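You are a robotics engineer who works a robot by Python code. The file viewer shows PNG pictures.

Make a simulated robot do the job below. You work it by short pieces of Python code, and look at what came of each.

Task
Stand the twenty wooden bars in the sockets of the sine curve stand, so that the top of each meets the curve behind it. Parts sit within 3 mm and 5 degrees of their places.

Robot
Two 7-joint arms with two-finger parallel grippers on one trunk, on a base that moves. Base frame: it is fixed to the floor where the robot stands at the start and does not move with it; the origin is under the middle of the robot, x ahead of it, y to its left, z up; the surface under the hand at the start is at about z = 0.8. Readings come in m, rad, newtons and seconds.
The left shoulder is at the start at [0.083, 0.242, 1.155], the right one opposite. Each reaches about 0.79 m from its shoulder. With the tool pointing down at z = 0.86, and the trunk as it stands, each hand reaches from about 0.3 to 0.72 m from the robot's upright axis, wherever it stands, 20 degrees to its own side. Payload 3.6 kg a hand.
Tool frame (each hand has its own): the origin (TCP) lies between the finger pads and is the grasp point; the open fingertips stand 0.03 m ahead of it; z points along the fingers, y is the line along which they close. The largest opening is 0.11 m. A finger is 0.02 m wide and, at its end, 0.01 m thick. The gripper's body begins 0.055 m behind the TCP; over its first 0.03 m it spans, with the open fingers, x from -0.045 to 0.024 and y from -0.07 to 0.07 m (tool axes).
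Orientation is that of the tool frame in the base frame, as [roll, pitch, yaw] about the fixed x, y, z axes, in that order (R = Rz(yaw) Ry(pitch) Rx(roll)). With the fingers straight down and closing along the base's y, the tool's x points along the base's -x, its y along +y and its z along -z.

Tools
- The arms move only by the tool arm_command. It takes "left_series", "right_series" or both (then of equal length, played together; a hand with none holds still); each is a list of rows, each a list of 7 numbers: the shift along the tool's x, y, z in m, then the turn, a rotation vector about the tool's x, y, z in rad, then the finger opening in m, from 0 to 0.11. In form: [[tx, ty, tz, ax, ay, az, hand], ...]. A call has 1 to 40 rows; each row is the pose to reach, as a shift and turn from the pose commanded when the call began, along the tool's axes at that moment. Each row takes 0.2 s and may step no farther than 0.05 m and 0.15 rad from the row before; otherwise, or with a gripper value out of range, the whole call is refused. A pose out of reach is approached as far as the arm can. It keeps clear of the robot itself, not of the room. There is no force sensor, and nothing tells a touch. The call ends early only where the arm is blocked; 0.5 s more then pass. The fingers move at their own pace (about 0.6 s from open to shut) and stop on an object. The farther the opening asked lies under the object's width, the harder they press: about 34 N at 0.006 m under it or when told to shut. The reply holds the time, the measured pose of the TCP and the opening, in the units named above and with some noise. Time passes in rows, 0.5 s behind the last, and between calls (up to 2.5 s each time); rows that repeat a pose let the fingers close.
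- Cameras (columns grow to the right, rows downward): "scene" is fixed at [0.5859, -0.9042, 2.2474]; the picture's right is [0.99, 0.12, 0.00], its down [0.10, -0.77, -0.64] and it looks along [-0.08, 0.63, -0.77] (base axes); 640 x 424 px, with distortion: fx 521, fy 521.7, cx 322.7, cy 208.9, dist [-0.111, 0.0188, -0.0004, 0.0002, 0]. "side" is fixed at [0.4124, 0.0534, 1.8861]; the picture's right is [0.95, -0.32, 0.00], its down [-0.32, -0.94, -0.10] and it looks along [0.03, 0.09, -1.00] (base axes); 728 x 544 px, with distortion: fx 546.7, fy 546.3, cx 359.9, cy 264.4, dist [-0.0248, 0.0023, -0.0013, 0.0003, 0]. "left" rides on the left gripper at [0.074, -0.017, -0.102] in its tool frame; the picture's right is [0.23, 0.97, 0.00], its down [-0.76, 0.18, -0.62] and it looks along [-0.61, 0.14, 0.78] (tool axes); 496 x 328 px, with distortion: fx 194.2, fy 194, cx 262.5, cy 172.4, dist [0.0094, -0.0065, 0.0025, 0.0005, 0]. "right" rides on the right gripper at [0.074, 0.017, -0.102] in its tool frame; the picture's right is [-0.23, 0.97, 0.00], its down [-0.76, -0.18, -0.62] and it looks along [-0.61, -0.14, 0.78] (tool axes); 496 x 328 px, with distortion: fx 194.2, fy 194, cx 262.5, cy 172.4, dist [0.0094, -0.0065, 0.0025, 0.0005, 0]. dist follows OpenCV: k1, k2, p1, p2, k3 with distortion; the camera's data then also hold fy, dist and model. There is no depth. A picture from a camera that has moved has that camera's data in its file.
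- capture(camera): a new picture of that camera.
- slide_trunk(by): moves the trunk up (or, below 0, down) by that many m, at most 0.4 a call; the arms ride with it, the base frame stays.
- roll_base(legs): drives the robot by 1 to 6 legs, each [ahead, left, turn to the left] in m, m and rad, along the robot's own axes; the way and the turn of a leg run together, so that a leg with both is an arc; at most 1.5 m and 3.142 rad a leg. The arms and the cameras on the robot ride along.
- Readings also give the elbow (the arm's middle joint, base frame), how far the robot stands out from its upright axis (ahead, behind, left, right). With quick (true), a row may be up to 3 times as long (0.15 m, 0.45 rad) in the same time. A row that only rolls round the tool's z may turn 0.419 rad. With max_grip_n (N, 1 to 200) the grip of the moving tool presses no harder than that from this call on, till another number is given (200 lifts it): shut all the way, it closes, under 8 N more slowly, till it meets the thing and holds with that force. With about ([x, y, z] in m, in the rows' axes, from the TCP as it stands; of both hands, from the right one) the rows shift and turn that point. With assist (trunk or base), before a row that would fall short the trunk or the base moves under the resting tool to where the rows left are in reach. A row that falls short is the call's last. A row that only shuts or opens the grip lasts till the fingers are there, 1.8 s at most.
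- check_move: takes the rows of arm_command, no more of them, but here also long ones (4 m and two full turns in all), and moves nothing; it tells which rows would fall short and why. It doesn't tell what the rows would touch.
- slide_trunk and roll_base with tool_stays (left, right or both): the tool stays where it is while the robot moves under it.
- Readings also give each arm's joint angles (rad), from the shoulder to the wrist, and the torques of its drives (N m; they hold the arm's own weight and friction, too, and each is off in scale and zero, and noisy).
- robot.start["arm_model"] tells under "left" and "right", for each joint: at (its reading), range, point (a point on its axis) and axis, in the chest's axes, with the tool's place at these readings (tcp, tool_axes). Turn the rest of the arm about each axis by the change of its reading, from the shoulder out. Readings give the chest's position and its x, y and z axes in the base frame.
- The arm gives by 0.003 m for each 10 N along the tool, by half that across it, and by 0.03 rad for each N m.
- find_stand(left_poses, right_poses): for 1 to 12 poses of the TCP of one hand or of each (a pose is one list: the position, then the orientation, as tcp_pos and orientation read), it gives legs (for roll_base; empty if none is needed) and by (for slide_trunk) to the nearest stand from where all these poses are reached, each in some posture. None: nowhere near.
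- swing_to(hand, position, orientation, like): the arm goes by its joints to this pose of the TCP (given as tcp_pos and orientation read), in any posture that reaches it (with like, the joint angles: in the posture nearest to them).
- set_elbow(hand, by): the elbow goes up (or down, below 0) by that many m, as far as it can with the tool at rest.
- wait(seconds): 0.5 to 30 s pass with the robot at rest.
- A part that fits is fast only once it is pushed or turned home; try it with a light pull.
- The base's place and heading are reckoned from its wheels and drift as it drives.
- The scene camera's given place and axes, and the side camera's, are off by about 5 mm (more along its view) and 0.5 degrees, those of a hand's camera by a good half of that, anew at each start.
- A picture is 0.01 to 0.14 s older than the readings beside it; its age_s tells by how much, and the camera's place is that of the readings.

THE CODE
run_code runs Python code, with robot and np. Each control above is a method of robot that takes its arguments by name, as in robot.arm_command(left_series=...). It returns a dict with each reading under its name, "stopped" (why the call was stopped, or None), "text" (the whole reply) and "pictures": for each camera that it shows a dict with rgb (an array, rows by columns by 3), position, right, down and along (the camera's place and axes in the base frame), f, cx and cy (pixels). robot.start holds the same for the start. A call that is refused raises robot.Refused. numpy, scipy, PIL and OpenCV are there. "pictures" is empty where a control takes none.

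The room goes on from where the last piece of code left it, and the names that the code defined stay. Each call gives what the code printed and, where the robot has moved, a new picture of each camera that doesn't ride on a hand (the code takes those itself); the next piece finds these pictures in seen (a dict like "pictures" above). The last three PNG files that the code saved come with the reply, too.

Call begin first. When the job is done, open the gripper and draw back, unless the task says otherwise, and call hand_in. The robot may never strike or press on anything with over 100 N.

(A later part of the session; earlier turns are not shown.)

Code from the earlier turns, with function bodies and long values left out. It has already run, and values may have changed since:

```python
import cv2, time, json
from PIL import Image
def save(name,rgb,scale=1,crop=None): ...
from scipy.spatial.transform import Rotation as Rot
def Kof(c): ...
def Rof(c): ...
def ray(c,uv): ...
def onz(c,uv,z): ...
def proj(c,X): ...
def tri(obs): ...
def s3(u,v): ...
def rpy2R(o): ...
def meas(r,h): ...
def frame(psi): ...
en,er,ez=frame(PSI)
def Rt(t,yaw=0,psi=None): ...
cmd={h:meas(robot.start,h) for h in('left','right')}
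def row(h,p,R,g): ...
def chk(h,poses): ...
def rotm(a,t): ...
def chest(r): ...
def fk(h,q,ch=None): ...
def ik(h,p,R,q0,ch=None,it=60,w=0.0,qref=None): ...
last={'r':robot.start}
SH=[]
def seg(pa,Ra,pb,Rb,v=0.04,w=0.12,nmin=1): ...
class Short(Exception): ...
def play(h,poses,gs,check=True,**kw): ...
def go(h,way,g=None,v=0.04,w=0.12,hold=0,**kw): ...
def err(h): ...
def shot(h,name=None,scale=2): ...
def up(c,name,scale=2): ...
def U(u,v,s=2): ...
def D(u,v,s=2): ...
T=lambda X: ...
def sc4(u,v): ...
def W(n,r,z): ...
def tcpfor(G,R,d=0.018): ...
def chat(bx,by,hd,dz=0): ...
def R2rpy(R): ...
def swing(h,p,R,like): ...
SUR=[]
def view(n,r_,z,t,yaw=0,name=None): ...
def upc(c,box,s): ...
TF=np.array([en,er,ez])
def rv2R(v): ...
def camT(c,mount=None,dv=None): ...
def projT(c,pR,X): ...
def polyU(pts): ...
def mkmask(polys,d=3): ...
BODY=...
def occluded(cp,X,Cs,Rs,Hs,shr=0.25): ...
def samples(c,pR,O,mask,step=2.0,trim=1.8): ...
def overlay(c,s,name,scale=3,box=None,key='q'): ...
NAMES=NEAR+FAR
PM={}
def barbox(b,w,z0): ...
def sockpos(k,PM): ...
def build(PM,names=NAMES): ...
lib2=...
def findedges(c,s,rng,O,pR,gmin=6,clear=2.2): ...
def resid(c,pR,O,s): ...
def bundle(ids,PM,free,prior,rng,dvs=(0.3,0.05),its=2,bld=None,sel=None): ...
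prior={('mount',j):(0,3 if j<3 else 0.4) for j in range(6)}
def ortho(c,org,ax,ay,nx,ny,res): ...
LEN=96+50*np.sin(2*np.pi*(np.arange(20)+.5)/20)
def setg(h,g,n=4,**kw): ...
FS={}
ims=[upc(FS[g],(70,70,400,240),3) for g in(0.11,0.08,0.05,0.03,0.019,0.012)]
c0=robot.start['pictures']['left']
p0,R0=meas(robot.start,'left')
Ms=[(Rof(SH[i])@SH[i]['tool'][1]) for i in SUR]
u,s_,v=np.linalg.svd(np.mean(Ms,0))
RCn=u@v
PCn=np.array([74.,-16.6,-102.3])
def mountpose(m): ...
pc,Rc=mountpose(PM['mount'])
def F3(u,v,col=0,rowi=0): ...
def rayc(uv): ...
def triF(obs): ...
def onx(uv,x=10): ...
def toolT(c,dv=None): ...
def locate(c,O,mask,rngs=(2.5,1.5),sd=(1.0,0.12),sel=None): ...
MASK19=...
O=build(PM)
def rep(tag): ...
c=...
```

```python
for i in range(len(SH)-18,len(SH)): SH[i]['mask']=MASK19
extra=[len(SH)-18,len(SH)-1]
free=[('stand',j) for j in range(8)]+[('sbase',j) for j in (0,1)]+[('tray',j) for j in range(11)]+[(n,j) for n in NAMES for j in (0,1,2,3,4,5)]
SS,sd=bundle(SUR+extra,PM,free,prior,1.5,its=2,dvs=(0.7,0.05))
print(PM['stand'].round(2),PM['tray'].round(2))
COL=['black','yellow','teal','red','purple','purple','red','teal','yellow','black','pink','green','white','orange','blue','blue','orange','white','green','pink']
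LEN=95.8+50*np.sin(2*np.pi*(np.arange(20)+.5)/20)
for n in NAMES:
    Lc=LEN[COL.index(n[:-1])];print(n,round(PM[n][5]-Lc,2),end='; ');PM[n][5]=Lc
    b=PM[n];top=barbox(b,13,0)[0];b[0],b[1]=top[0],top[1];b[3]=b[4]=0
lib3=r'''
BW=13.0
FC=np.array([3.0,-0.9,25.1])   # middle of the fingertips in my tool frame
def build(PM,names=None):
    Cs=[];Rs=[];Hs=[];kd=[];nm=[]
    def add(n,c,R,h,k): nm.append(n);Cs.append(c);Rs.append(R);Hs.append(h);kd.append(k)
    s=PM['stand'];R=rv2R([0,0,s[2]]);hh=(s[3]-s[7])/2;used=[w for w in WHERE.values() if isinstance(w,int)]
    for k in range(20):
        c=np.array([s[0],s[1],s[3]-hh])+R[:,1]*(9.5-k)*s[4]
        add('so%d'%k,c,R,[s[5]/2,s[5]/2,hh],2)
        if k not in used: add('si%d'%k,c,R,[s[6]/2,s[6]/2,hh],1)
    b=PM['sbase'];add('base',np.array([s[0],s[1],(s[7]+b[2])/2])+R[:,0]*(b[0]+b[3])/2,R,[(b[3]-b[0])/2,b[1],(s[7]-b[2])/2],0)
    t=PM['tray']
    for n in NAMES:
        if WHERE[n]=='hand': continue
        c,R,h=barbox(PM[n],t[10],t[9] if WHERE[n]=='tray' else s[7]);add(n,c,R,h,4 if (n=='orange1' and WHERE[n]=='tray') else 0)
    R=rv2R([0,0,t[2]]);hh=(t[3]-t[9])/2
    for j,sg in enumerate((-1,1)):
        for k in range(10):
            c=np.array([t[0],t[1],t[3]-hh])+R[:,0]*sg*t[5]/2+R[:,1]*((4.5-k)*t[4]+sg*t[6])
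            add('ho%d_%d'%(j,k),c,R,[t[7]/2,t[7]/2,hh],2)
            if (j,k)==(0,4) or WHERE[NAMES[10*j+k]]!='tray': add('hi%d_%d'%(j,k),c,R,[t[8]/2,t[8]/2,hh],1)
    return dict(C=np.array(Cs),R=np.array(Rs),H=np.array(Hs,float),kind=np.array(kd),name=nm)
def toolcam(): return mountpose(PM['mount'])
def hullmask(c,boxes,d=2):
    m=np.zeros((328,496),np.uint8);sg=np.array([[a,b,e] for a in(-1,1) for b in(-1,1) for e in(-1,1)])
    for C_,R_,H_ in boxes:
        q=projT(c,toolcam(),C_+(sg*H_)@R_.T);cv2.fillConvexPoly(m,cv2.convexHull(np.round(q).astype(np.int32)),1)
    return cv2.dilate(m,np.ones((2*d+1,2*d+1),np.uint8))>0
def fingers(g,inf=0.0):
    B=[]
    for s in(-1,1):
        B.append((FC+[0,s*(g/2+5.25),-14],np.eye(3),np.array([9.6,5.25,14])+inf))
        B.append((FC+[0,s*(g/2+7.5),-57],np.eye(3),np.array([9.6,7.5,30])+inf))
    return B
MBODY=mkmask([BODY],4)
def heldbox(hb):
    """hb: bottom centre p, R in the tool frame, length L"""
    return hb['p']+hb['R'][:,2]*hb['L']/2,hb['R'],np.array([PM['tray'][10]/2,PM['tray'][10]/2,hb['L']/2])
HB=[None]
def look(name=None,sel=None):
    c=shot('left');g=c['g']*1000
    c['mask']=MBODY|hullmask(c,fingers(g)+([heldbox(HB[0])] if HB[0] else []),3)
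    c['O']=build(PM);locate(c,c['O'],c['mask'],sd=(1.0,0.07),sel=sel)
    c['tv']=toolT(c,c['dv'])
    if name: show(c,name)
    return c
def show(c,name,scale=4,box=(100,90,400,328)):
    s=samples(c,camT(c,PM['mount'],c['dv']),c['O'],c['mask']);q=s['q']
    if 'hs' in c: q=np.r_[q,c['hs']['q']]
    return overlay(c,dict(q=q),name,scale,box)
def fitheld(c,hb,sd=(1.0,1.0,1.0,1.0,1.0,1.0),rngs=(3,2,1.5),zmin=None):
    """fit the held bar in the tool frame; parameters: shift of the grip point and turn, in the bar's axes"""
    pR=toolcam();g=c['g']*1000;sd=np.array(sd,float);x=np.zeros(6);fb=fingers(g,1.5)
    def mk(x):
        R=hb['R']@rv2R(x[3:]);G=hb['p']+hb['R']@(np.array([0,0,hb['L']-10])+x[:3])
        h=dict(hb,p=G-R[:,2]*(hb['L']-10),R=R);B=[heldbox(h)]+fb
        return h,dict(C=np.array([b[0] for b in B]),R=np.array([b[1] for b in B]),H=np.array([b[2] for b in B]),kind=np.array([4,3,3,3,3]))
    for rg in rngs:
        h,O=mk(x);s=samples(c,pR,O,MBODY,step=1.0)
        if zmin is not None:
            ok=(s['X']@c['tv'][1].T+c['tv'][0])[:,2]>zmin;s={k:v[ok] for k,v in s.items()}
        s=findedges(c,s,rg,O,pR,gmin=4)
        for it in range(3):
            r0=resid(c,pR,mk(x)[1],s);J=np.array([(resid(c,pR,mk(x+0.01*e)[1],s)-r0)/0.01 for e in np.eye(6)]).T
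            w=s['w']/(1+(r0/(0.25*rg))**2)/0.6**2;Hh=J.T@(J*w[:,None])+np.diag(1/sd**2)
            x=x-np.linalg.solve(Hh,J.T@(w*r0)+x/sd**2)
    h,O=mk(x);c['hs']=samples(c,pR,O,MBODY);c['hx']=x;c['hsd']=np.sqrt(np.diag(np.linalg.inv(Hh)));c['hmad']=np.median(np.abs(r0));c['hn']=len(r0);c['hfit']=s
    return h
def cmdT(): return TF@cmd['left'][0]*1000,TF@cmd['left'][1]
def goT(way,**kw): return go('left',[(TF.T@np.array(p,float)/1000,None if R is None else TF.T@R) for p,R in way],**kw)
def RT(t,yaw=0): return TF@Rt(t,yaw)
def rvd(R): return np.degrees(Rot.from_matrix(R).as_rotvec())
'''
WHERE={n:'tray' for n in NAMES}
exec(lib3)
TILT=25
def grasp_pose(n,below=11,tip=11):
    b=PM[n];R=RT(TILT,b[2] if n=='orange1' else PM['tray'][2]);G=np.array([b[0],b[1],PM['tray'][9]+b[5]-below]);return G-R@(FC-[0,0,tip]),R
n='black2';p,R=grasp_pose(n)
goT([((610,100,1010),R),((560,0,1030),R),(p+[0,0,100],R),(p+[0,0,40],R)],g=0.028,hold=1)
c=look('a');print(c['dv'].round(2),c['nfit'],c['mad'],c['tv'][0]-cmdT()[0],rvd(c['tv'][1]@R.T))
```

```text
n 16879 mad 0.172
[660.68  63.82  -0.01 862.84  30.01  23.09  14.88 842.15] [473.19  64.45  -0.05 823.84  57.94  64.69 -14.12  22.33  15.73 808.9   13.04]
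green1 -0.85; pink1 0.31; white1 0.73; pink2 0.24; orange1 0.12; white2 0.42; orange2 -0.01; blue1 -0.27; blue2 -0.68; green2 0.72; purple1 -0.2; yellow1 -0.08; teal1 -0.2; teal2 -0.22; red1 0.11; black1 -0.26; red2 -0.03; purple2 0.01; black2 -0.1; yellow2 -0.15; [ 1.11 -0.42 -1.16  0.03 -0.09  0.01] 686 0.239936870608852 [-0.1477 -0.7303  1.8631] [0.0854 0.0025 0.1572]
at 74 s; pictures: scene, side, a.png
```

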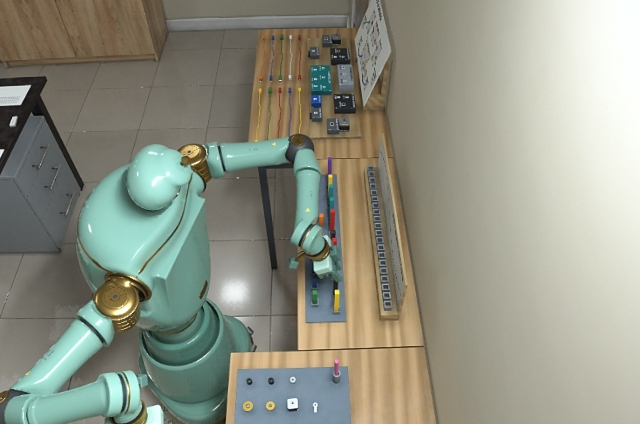

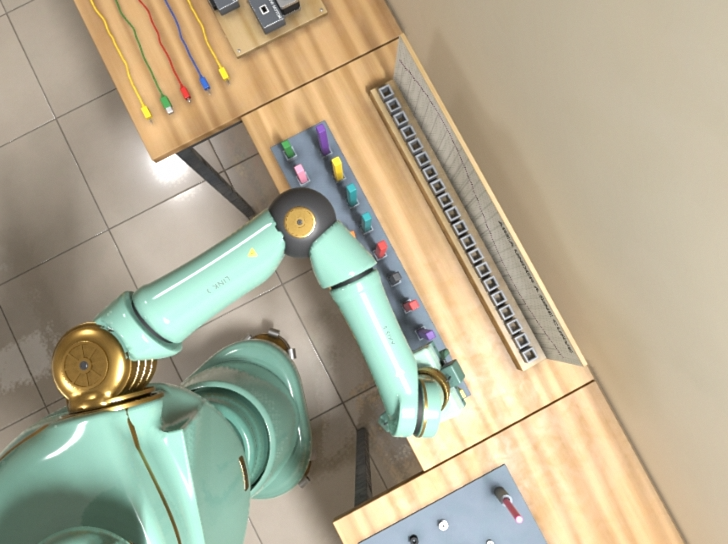

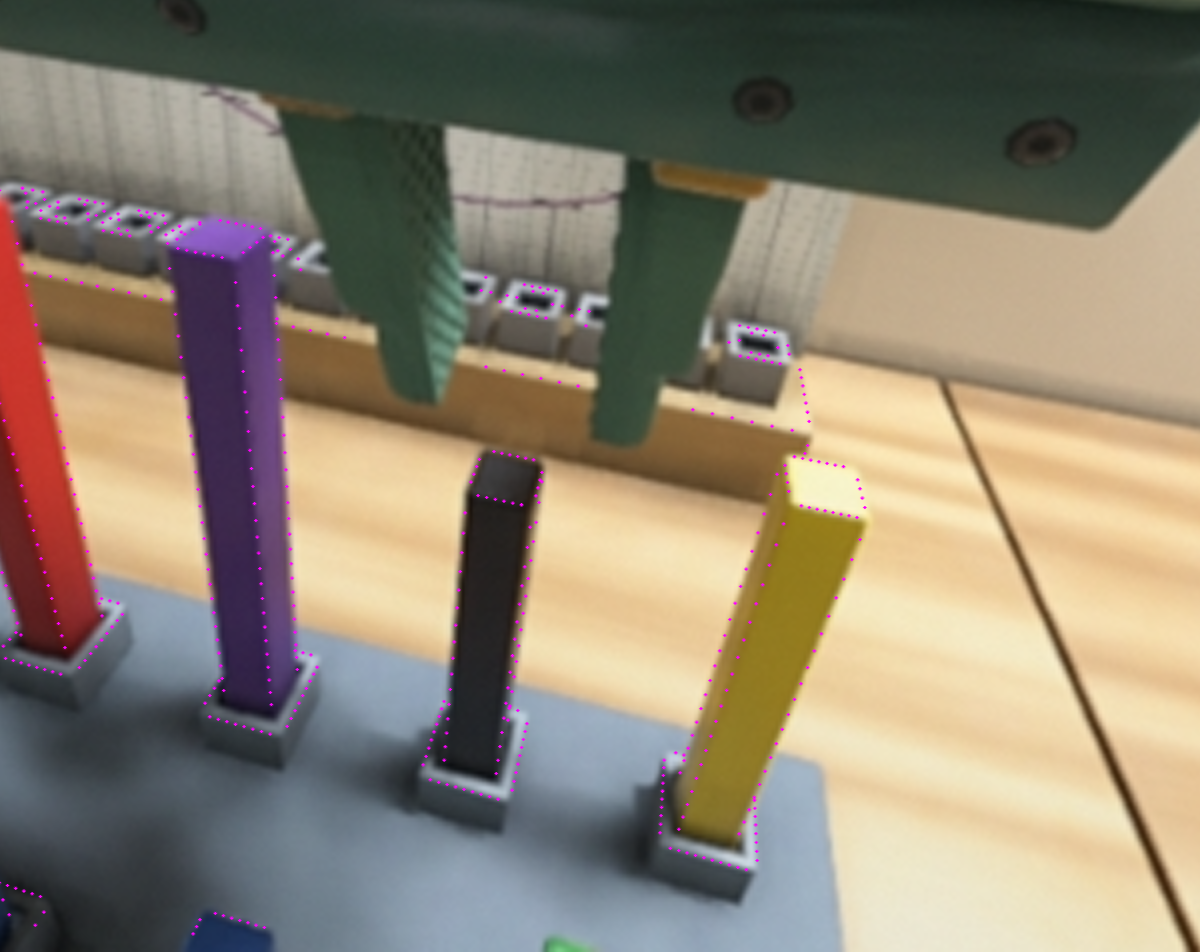

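```python
off=c['tv'][0]-cmdT()[0]
goT([(p-off,R)],v=0.015)
c=look();e=c['tv'][0]-p;print('err',e,c['nfit'],c['mad'])
if np.abs(e).max()>0.5:
    goT([(cmdT()[0]-e,R)]);c=look();e=c['tv'][0]-p;print('err',e)
show(c,'a');cpre=c
```

```text
err [ 1.3572 -0.3079 -0.7012] 677 0.2454781823506005
err [-0.3429  0.5722  0.9252]
at 76 s; pictures: scene, side, a.png
```

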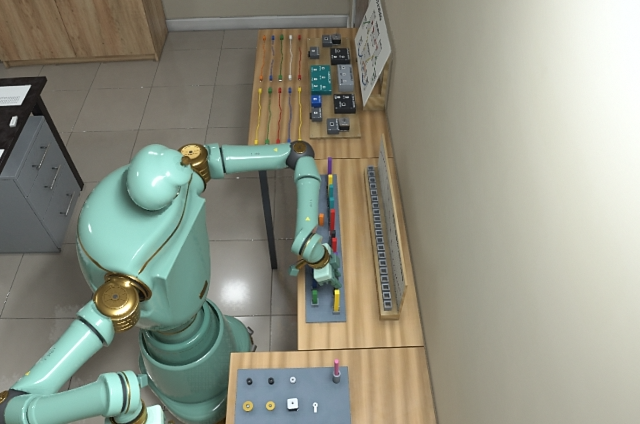

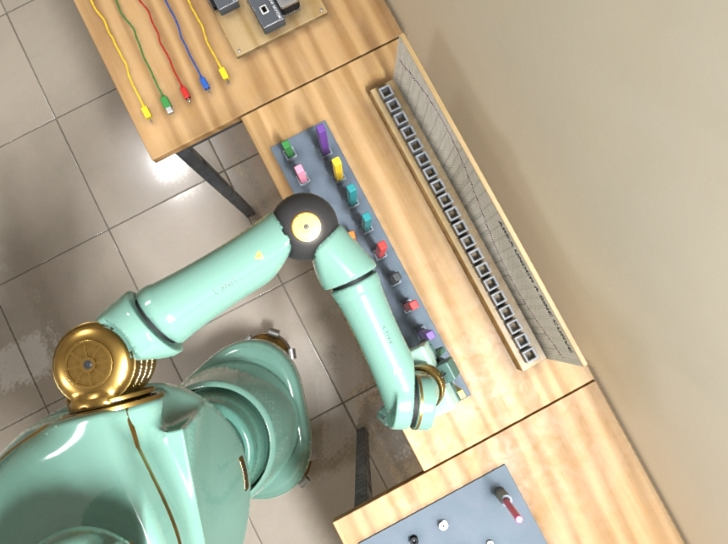

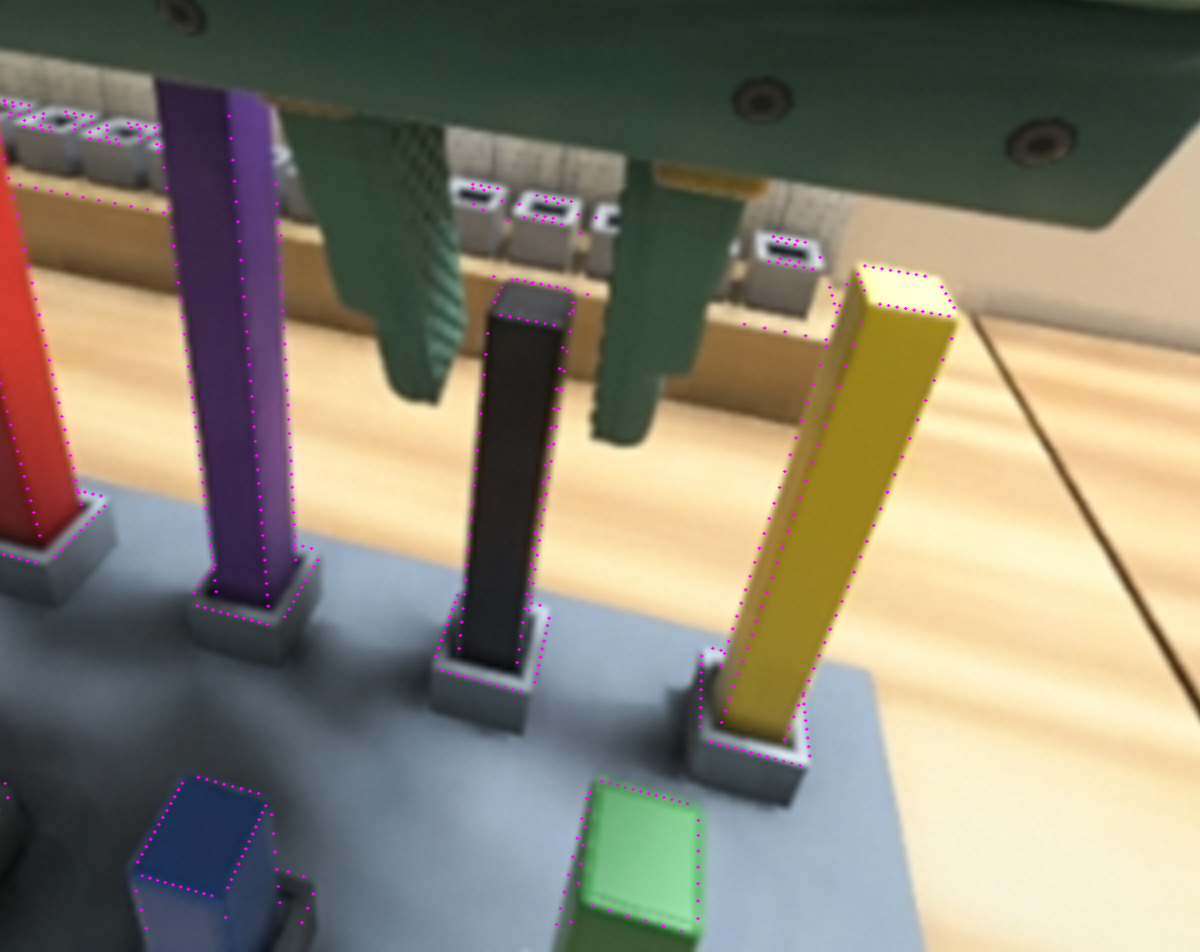

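```python
def hb_from(n,tv):
    b=PM[n];Rb=rv2R([b[3],b[4],0])@rv2R([0,0,b[2]]);pb=np.array([b[0],b[1],PM['tray'][9]])
    return dict(p=tv[1].T@(pb-tv[0]),R=tv[1].T@Rb,L=b[5],name=n)
def barworld(hb,tv): return tv[0]+tv[1]@hb['p'],tv[1]@hb['R']
def hrep(c,h,tag=''):
    pb,Rb=barworld(h,c['tv']);print(tag,'x',c['hx'].round(2),'sd',c['hsd'].round(2),'n',c['hn'],'mad',round(c['hmad'],2),'bottom',pb.round(2),'rot',rvd(Rb).round(2))
hb0=hb_from(n,cpre['tv'])
r=setg('left',0.0,n=6,max_grip_n=15);print(r['left_gripper_width'])
WHERE[n]='hand';HB[0]=hb0
c=look();h=fitheld(c,hb0,zmin=828);hrep(c,h,'closed');show(c,'a')
print('tool moved',c['tv'][0]-cpre['tv'][0])
goT([(cmdT()[0]+[0,0,30],None)],v=0.008)
goT([(cmdT()[0]+[0,0,50],None)],v=0.03)
c=look();h=fitheld(c,hb0);hrep(c,h,'lifted');show(c,'b');print(c['g'])
```

```text
0.0135
closed x [-0.01  1.04  0.38 -0.1  -0.56 -0.09] sd [0.8  0.3  0.47 0.3  0.66 0.97] n 56 mad 0.08 bottom [ 506.16 -151.61  809.07] rot [ 0.01 -0.55  1.03]
tool moved [-0.0686 -0.2635 -0.2073]
lifted x [-0.38  0.88  0.59 -0.37 -0.51 -0.09] sd [0.73 0.25 0.47 0.21 0.3  0.95] n 69 mad 0.1 bottom [ 504.72 -151.1   889.35] rot [-0.24 -0.45  1.07]
0.0135
at 80 s; pictures: scene, side, a.png, b.png
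```

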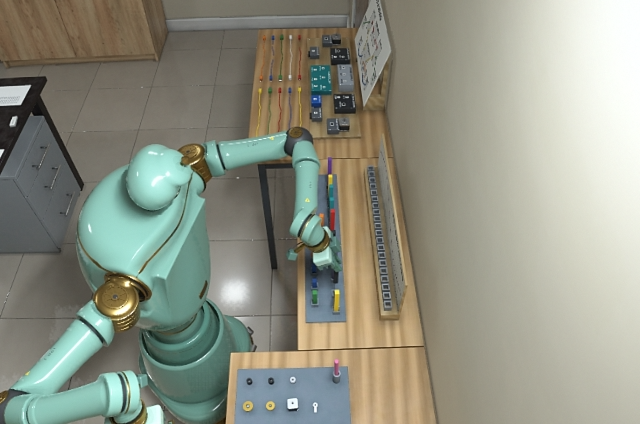

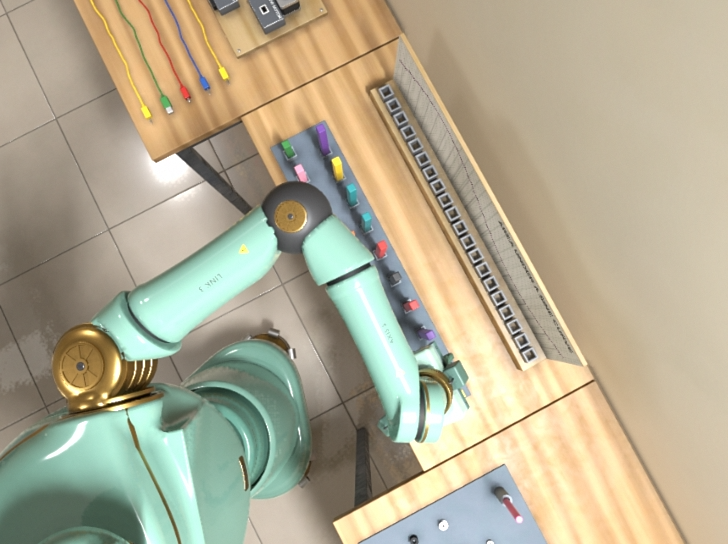

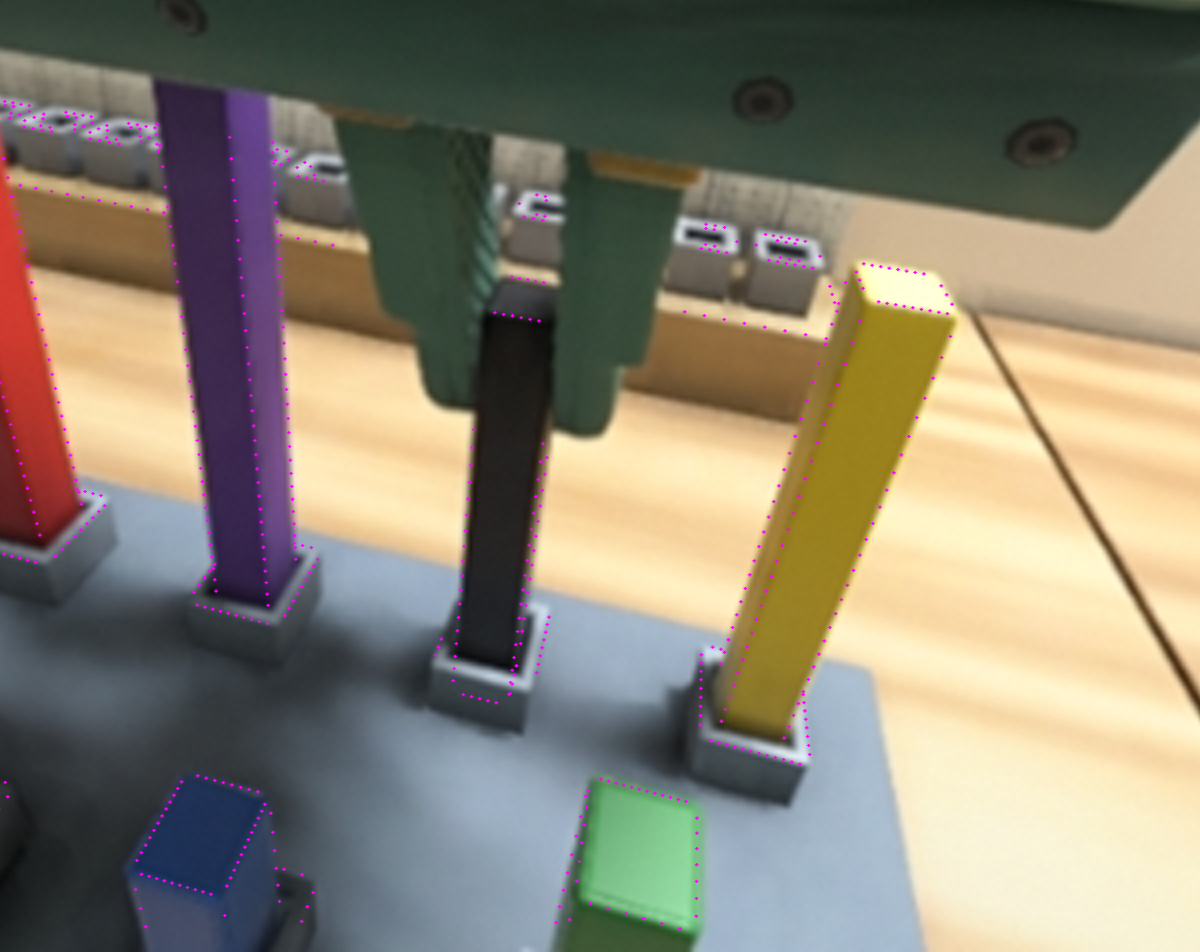

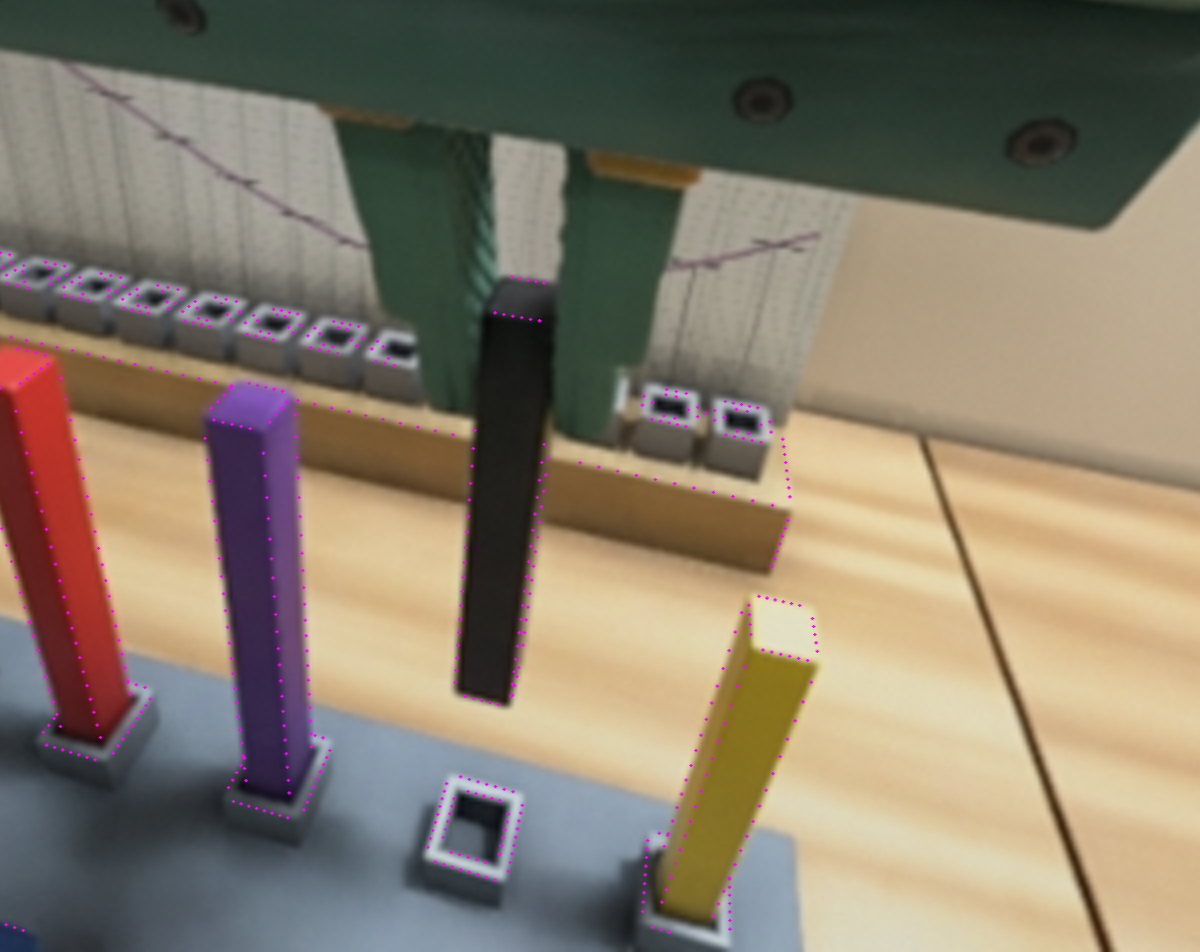

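```python
FC[1]=-0.55
def square(hb):
    """pads hold the bar's faces square to the tool's y and in the middle"""
    z=hb['R'][:,2].copy();G=hb['p']+z*(hb['L']-10);z[1]=0;z/=np.linalg.norm(z);y=np.array([0,1.,0]);G[1]=FC[1]
    return dict(hb,R=np.c_[np.cross(y,z),y,z],p=G-z*(hb['L']-10))
HSD=(0.7,0.4,0.6,0.4,1.0,0.2)
hbp=square(hb0);h=fitheld(c,hbp,HSD);hrep(c,h);HB[0]=h
def tool_for(hb,pb,Rb=None):
    Rb=rv2R([0,0,PM['stand'][2]]) if Rb is None else Rb
    R=Rb@hb['R'].T;return np.array(pb)-R@hb['p'],R
k=0;sp=sockpos(k,PM)
pb,_=barworld(h,c['tv'])
goT([tool_for(h,(590,pb[1],895)),tool_for(h,(610,sp[1],895)),tool_for(h,sp+[0,0,25]),tool_for(h,sp+[0,0,14])],hold=1)
c=look();h=fitheld(c,hbp,HSD);hrep(c,h);HB[0]=h;print(sp,c['nfit'],c['mad'],c['q']);show(c,'a')
def berr(c,h,tgt): 
    pb,Rb=barworld(h,c['tv']);return pb-tgt,rvd(Rb@rv2R([0,0,-PM['stand'][2]]))
e,a=berr(c,h,sp+[0,0,14]);print(e,a)
goT([(cmdT()[0]-e-[0,0,10],None)],v=0.005)
c=look();h=fitheld(c,hbp,HSD);hrep(c,h);HB[0]=h;show(c,'b',8,(160,150,310,320));print(berr(c,h,sp))
```

```text
x [-0.02 -0.1   0.3  -0.36 -0.4   0.  ] sd [0.52 0.19 0.34 0.18 0.23 0.2 ] n 67 mad 0.1 bottom [ 504.91 -151.1   889.06] rot [-0.22 -0.34  0.15]
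 x [ 0.05  0.07  0.18 -0.37  0.17 -0.  ] sd [0.55 0.2  0.34 0.19 0.34 0.2 ] n 67 mad 0.12 bottom [660.33 348.71 879.05] rot [0.2  0.35 0.18]
[660.7463 348.9128 862.8392] 485 0.30988290822090014 [1.735, 1.267, -1.566, 1.065, 1.906, -1.34, 0.45]
[-0.4204 -0.2065  2.2105] [0.2028 0.3477 0.1935]
 x [ 0.12 -0.01  0.17 -0.29  0.11 -0.  ] sd [0.55 0.2  0.34 0.2  0.33 0.2 ] n 67 mad 0.11 bottom [661.83 349.75 865.47] rot [0.2  0.3  0.27]
(array([1.0848, 0.8387, 2.6266]), array([0.2035, 0.2952, 0.2812]))
at 85 s; pictures: scene, side, a.png, b.png
```

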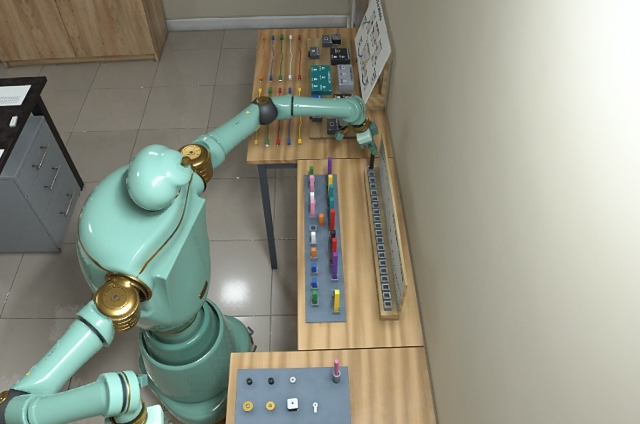

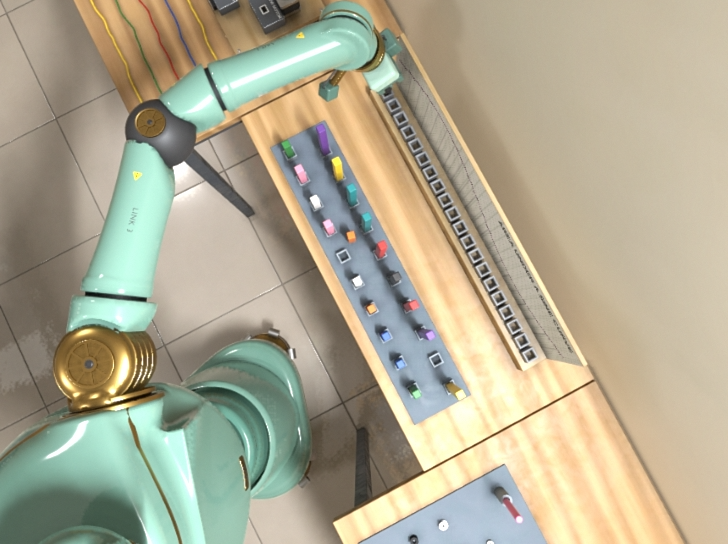

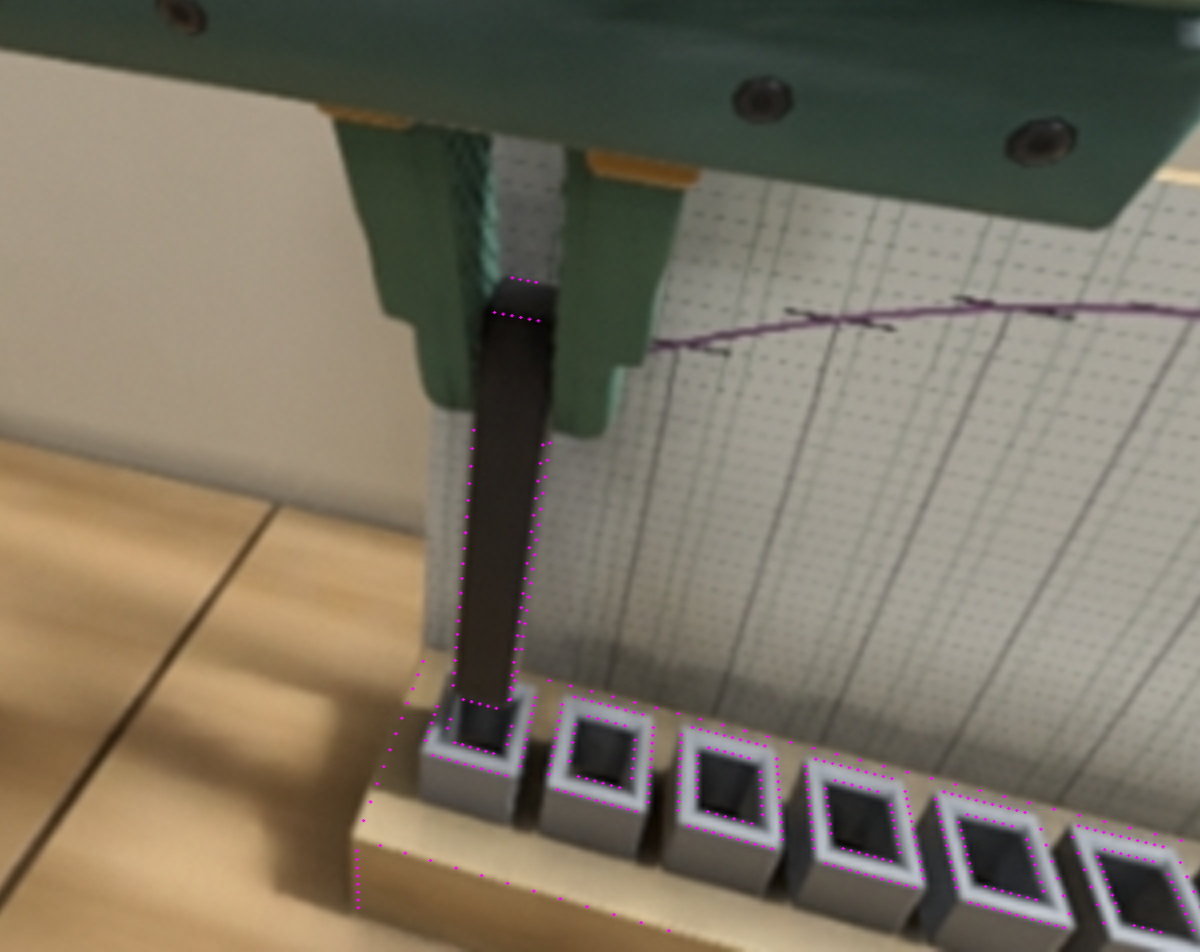

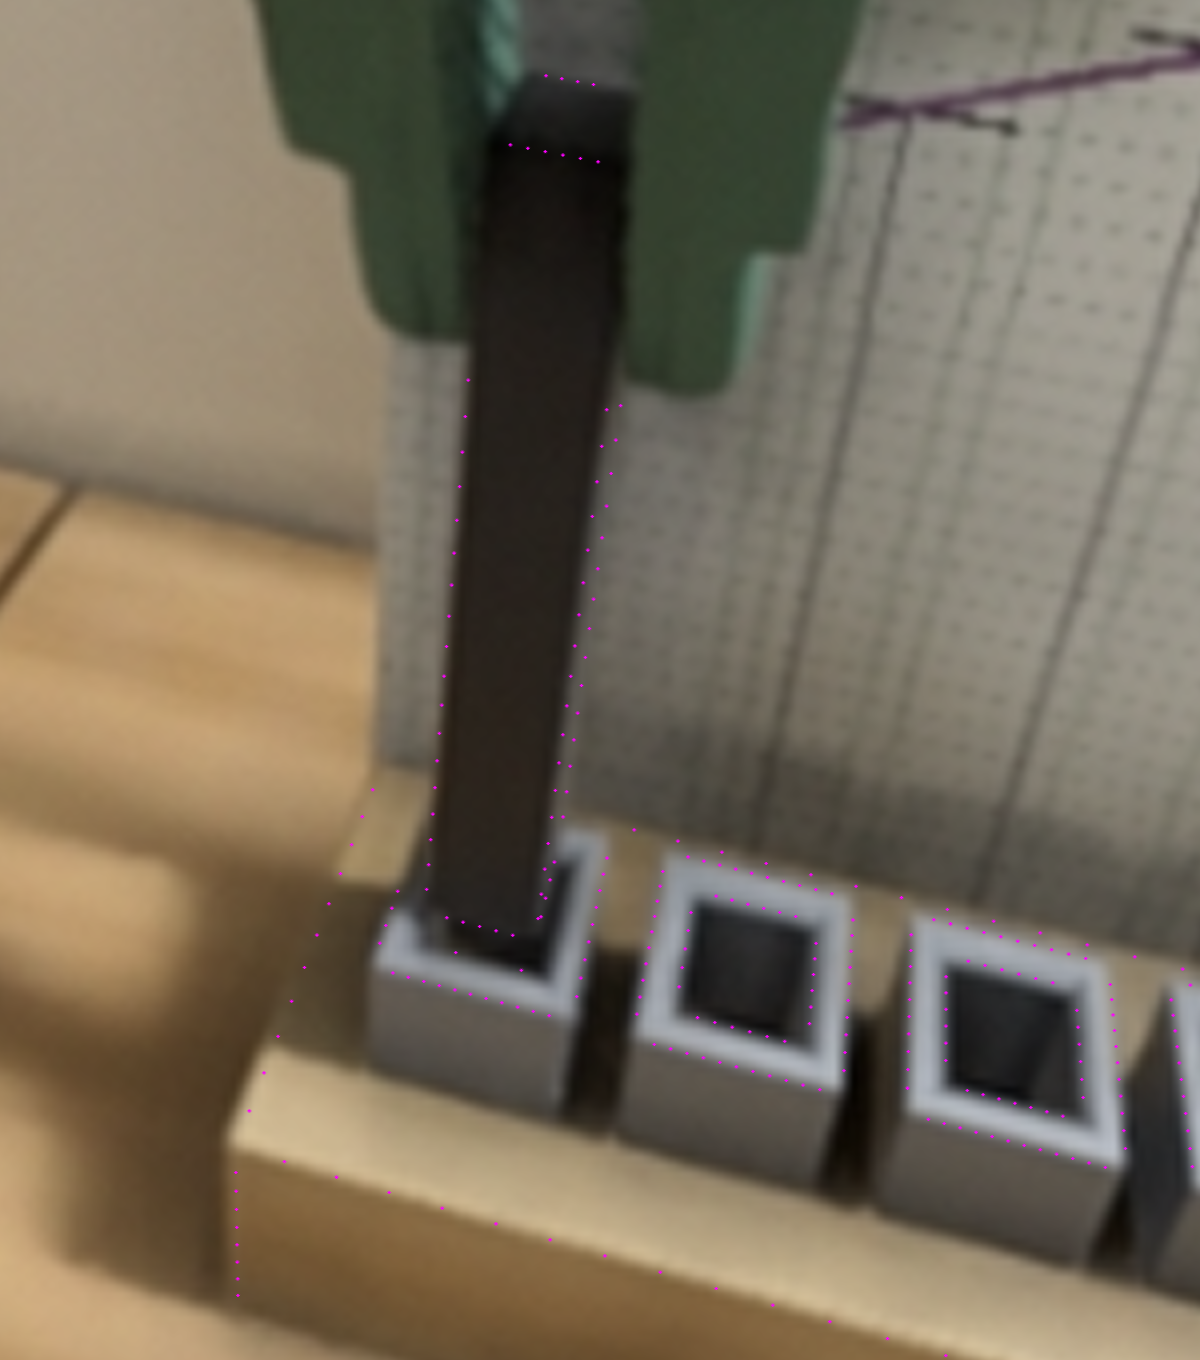

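```python
import copy
lib2b=lib2.replace("im=c['rgb'].astype(np.float32);ds","im=(255*(c['rgb'].astype(np.float32)/255)**GAM[0]).astype(np.float32);ds")
lib2b=lib2b.replace("s=dict(s);s['m']","b=b/np.maximum(GAM[0]*(np.maximum(prof[i,k+2].mean(1),1)/255)**(1-1/GAM[0]),0.2);ok=(ok|((sc.max(1)>0)&(b>gmin)))&~BAD;s=dict(s);s['m']")
lib2b=lib2b.replace("    pr=cKDTree","    BAD=np.zeros(len(k),bool);pr=cKDTree").replace("ok[pr[bad].ravel()]=False","BAD[pr[bad].ravel()]=True")
GAM=[1.0];exec(lib2b)
def selbase(O,s):
    ib=O['name'].index('base');return (s['o']!=ib)|(s['u'][:,0]<-0.99)
PM0=copy.deepcopy(PM);dv0={i:SH[i].get('dv',np.zeros(6)).copy() for i in range(len(SH))}
cl=[i for i in range(len(SH)) if 'tv' in SH[i]];print(cl)
WH=dict(WHERE);WHERE['black2']='tray'
for gm in(1.0,1.5,2.2):
    GAM[0]=gm;PMx=copy.deepcopy(PM0)
    for rg in(1.5,1.5): SS,sd=bundle(SUR+extra,PMx,free,prior,rg,its=1,dvs=(0.7,0.05),sel=selbase)
    print(gm,PMx['stand'].round(2),PMx['tray'].round(2))
    O=build(PMx);out={}
    for i,s in SS.items():
        c_=SH[i];pR=camT(c_,PMx['mount'],c_['dv']);r0=resid(c_,pR,O,s);cen=projT(c_,pR,O['C'][s['o']]+O['R'][s['o'],:,2]*O['H'][s['o'],2:3]*s['u'][:,2:3]);sg=np.sign(((cen-s['q'])*s['n']).sum(1))
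        for o,v in zip(s['o'],r0*sg): out.setdefault(O['name'][o].rstrip('0123456789_'),[]).append(v)
    print({k:round(float(np.median(v)),2) for k,v in out.items()})
    for i in cl[-3:]:
        h=fitheld(SH[i],hbp,HSD);hrep(SH[i],h)
    for i in dv0: SH[i]['dv']=dv0[i].copy()
WHERE.update(WH)
```

```text
[54, 55, 56, 57, 58, 59, 60]
n 16530 mad 0.174
n 16933 mad 0.163
1.0 [660.98  63.83  -0.02 862.8   30.04  23.19  14.97 839.81] [473.26  64.45  -0.06 823.17  58.04  64.84 -14.13  22.4   15.76 808.2   13.07]
{'so': 0.0, 'si': -0.02, 'base': -0.0, 'pink': 0.22, 'white': 0.28, 'orange': 0.15, 'purple': 0.02, 'yellow': 0.04, 'teal': -0.05, 'red': -0.01, 'black': -0.0, 'ho': 0.05, 'blue': -0.06, 'green': 0.05, 'hi': -0.02}
 x [-0.02 -0.1   0.3  -0.36 -0.4   0.  ] sd [0.52 0.19 0.34 0.18 0.23 0.2 ] n 67 mad 0.1 bottom [ 504.91 -151.1   889.06] rot [-0.22 -0.34  0.15]
 x [ 0.05  0.07  0.18 -0.37  0.17 -0.  ] sd [0.55 0.2  0.34 0.19 0.34 0.2 ] n 67 mad 0.12 bottom [660.33 348.71 879.05] rot [0.2  0.35 0.18]
 x [ 0.12 -0.01  0.17 -0.29  0.11 -0.  ] sd [0.55 0.2  0.34 0.2  0.33 0.2 ] n 67 mad 0.11 bottom [661.83 349.75 865.47] rot [0.2  0.3  0.27]
n 16532 mad 0.187
n 16283 mad 0.155
1.5 [660.93  63.83  -0.02 862.86  30.04  22.88  15.36 839.95] [473.27  64.4   -0.06 823.18  58.05  64.84 -14.12  22.28  16.16 808.04  13.17]
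{'so': -0.0, 'base': -0.01, 'pink': 0.12, 'white': 0.18, 'orange': 0.07, 'purple': 0.02, 'yellow': 0.06, 'teal': -0.02, 'red': -0.01, 'black': -0.0, 'ho': 0.04, 'si': 0.08, 'blue': -0.07, 'green': 0.05, 'hi': 0.01}
 x [-0.04 -0.01  0.38 -0.32 -0.25  0.  ] sd [0.52 0.2  0.34 0.19 0.23 0.2 ] n 68 mad 0.12 bottom [ 504.64 -150.93  889.13] rot [-0.17 -0.19  0.15]
 x [ 0.    0.2   0.26 -0.35  0.17 -0.01] sd [0.55 0.2  0.34 0.19 0.34 0.2 ] n 65 mad 0.12 bottom [660.29 348.87 879.12] rot [0.22 0.34 0.18]
 x [ 0.08  0.11  0.23 -0.29  0.08 -0.01] sd [0.56 0.2  0.34 0.21 0.33 0.2 ] n 67 mad 0.15 bottom [661.84 349.86 865.53] rot [0.2  0.26 0.26]
n 16549 mad 0.239
n 15390 mad 0.154
2.2 [660.91  63.83  -0.02 862.86  30.05  22.52  15.77 840.08] [473.29  64.36  -0.05 823.21  58.04  64.82 -14.12  22.15  16.56 807.79  13.28]
{'so': -0.01, 'base': -0.01, 'pink': 0.01, 'white': 0.08, 'orange': -0.01, 'purple': 0.02, 'yellow': 0.04, 'teal': 0.0, 'red': -0.0, 'black': 0.03, 'ho': 0.05, 'si': 0.14, 'blue': -0.09, 'green': 0.07, 'hi': 0.02}
 x [-0.07  0.1   0.46 -0.3  -0.12 -0.  ] sd [0.52 0.2  0.34 0.19 0.23 0.2 ] n 67 mad 0.12 bottom [ 504.4  -150.79  889.22] rot [-0.15 -0.06  0.15]
 x [-0.1   0.34  0.34 -0.32  0.1  -0.01] sd [0.56 0.2  0.34 0.2  0.35 0.2 ] n 52 mad 0.12 bottom [660.31 349.06 879.21] rot [0.25 0.27 0.17]
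 x [-0.01  0.21  0.28 -0.26 -0.   -0.01] sd [0.56 0.2  0.34 0.22 0.34 0.2 ] n 55 mad 0.15 bottom [661.89 350.01 865.58] rot [0.23 0.18 0.26]
at 85 s; pictures: none, as the robot has not moved
```

```python
GAM[0]=2.2
WHERE['black2']='tray'
for rg in(1.5,1.5,1.5): SS,sd=bundle(SUR+extra+[54,55,56],PM,free,prior,rg,its=1,dvs=(0.7,0.05),sel=selbase)
print(PM['stand'].round(2),PM['tray'].round(2))
base_=np.median([PM[n_][5]-50*np.sin(2*np.pi*(COL.index(n_[:-1])+.5)/20) for n_ in NAMES]);print(base_)
LEN=base_+50*np.sin(2*np.pi*(np.arange(20)+.5)/20)
for n_ in NAMES:
    Lc=LEN[COL.index(n_[:-1])];print(n_,round(PM[n_][5]-Lc,2),PM[n_][2].round(1),end='; ');PM[n_][5]=Lc
    b=PM[n_];top=barbox(b,13,0)[0];b[0],b[1]=top[0],top[1];b[3]=b[4]=0
    if n_!='orange1': b[2]=0
cpre['tv']=toolT(cpre,cpre['dv']);hbp=square(hb_from('black2',cpre['tv']))
WHERE['black2']='hand'
_look=look
def look(name=None): return _look(name,selbase)
HSD=(0.5,0.3,0.5,0.3,0.5,0.2)
h=fitheld(SH[58],hbp,HSD);hrep(SH[58],h);HB[0]=h;sp=sockpos(k,PM)
c=look();h2=fitheld(c,hbp,HSD);hrep(c,h2);print(berr(c,h,sp))
for i in range(4):
    e,a=berr(c,h,sp+[0,0,2.5])
    if np.abs(e[:2]).max()<0.3: break
    goT([(cmdT()[0]-e*[0.8,0.8,0.5],None)]);c=look();print(berr(c,h,sp))
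```

```text
n 18587 mad 0.237
n 17495 mad 0.156
n 16418 mad 0.138
[660.94  63.89  -0.01 862.94  30.05  22.49  16.11 840.06] [473.36  64.32  -0.04 823.25  58.02  64.89 -14.15  22.08  16.61 807.73  13.26]
96.57364187778653
green1 -0.63 1.6; pink1 -0.24 -0.1; white1 -0.02 -0.4; pink2 0.02 -0.3; orange1 -0.2 -13.2; white2 0.02 -0.1; orange2 -0.29 0.7; blue1 -0.28 0.7; blue2 0.03 -0.1; green2 0.07 0.7; purple1 -0.22 -0.1; yellow1 -0.03 -0.5; teal1 0.13 -0.2; teal2 0.05 0.2; red1 0.17 0.5; black1 0.06 0.1; red2 0.03 -0.2; purple2 -0.03 0.3; black2 -0.09 1.2; yellow2 0.07 -0.2;  x [ 0.2   0.02  0.43 -0.23 -0.32  0.  ] sd [0.39 0.17 0.26 0.16 0.18 0.2 ] n 68 mad 0.1 bottom [ 505.04 -150.77  888.37] rot [-0.09 -0.32  0.15]
 x [ 0.14  0.09  0.27 -0.19 -0.22 -0.01] sd [0.41 0.17 0.27 0.18 0.25 0.2 ] n 58 mad 0.14 bottom [662.76 350.5  865.04] rot [ 0.34 -0.12  0.22]
(array([1.9823, 1.0073, 2.2635]), array([ 0.2947, -0.2152,  0.2402]))
(array([ 0.8854, -0.1319,  2.4853]), array([ 0.3399, -0.3166,  0.2734]))
(array([ 0.3495, -0.2336,  2.9148]), array([ 0.28  , -0.209 ,  0.2977]))
(array([ 0.3341, -0.2385,  2.9047]), array([ 0.2661, -0.1978,  0.284 ]))
(array([-0.3507,  0.7616,  2.6502]), array([ 0.3596, -0.2914,  0.2492]))
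at 87 s; pictures: scene, side
```

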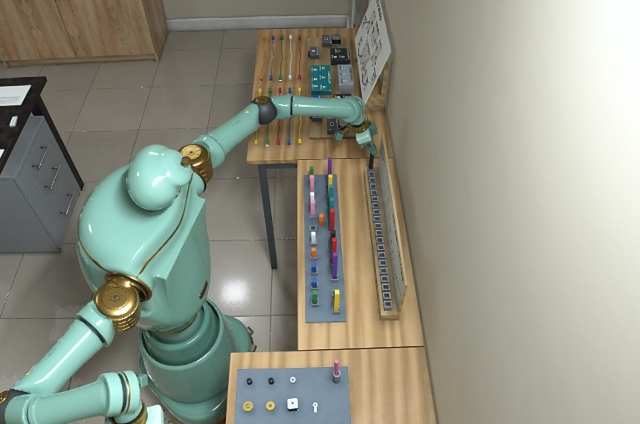

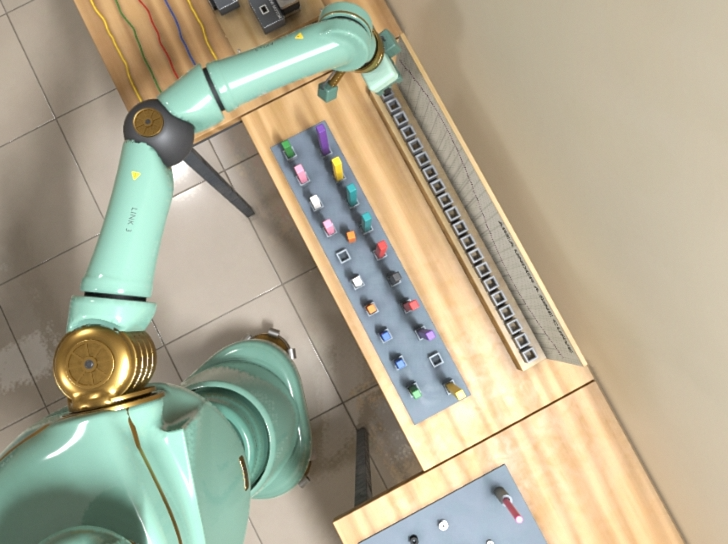

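```python
def stepdown(c,h,sp,dz,gain=0.6):
    e,a=berr(c,h,sp);goT([(cmdT()[0]-[gain*e[0],gain*e[1],dz],None)],v=0.003);return look()
c=stepdown(c,h,sp,1.2);e,a=berr(c,h,sp);print(e,a)
if np.abs(e[:2]).max()>0.6: c=stepdown(c,h,sp,0.3);e,a=berr(c,h,sp);print(e,a)
if np.abs(e[:2]).max()<0.7:
    c=stepdown(c,h,sp,e[2]+3,0.4);e,a=berr(c,h,sp);print(e,a)
    h2=fitheld(c,h,(1,0.5,1.5,0.5,1,0.2),zmin=sp[2]+8);hrep(c,h2)
show(c,'b',6,(140,130,340,320));
```

```text
[-0.8131 -0.1375  1.3897] [ 0.3901 -0.2463  0.2426]
[-0.3501 -0.2673  0.9686] [ 0.3862 -0.2613  0.223 ]
[ 0.3145 -0.1797 -3.2016] [ 0.4161 -0.1904  0.208 ]
 x [-0.28  0.38  0.13 -0.16 -0.22 -0.01] sd [0.83 0.26 0.49 0.24 0.88 0.2 ] n 47 mad 0.08 bottom [661.39 349.27 859.87] rot [ 0.25 -0.41  0.19]
at 89 s; pictures: scene, side, b.png
```

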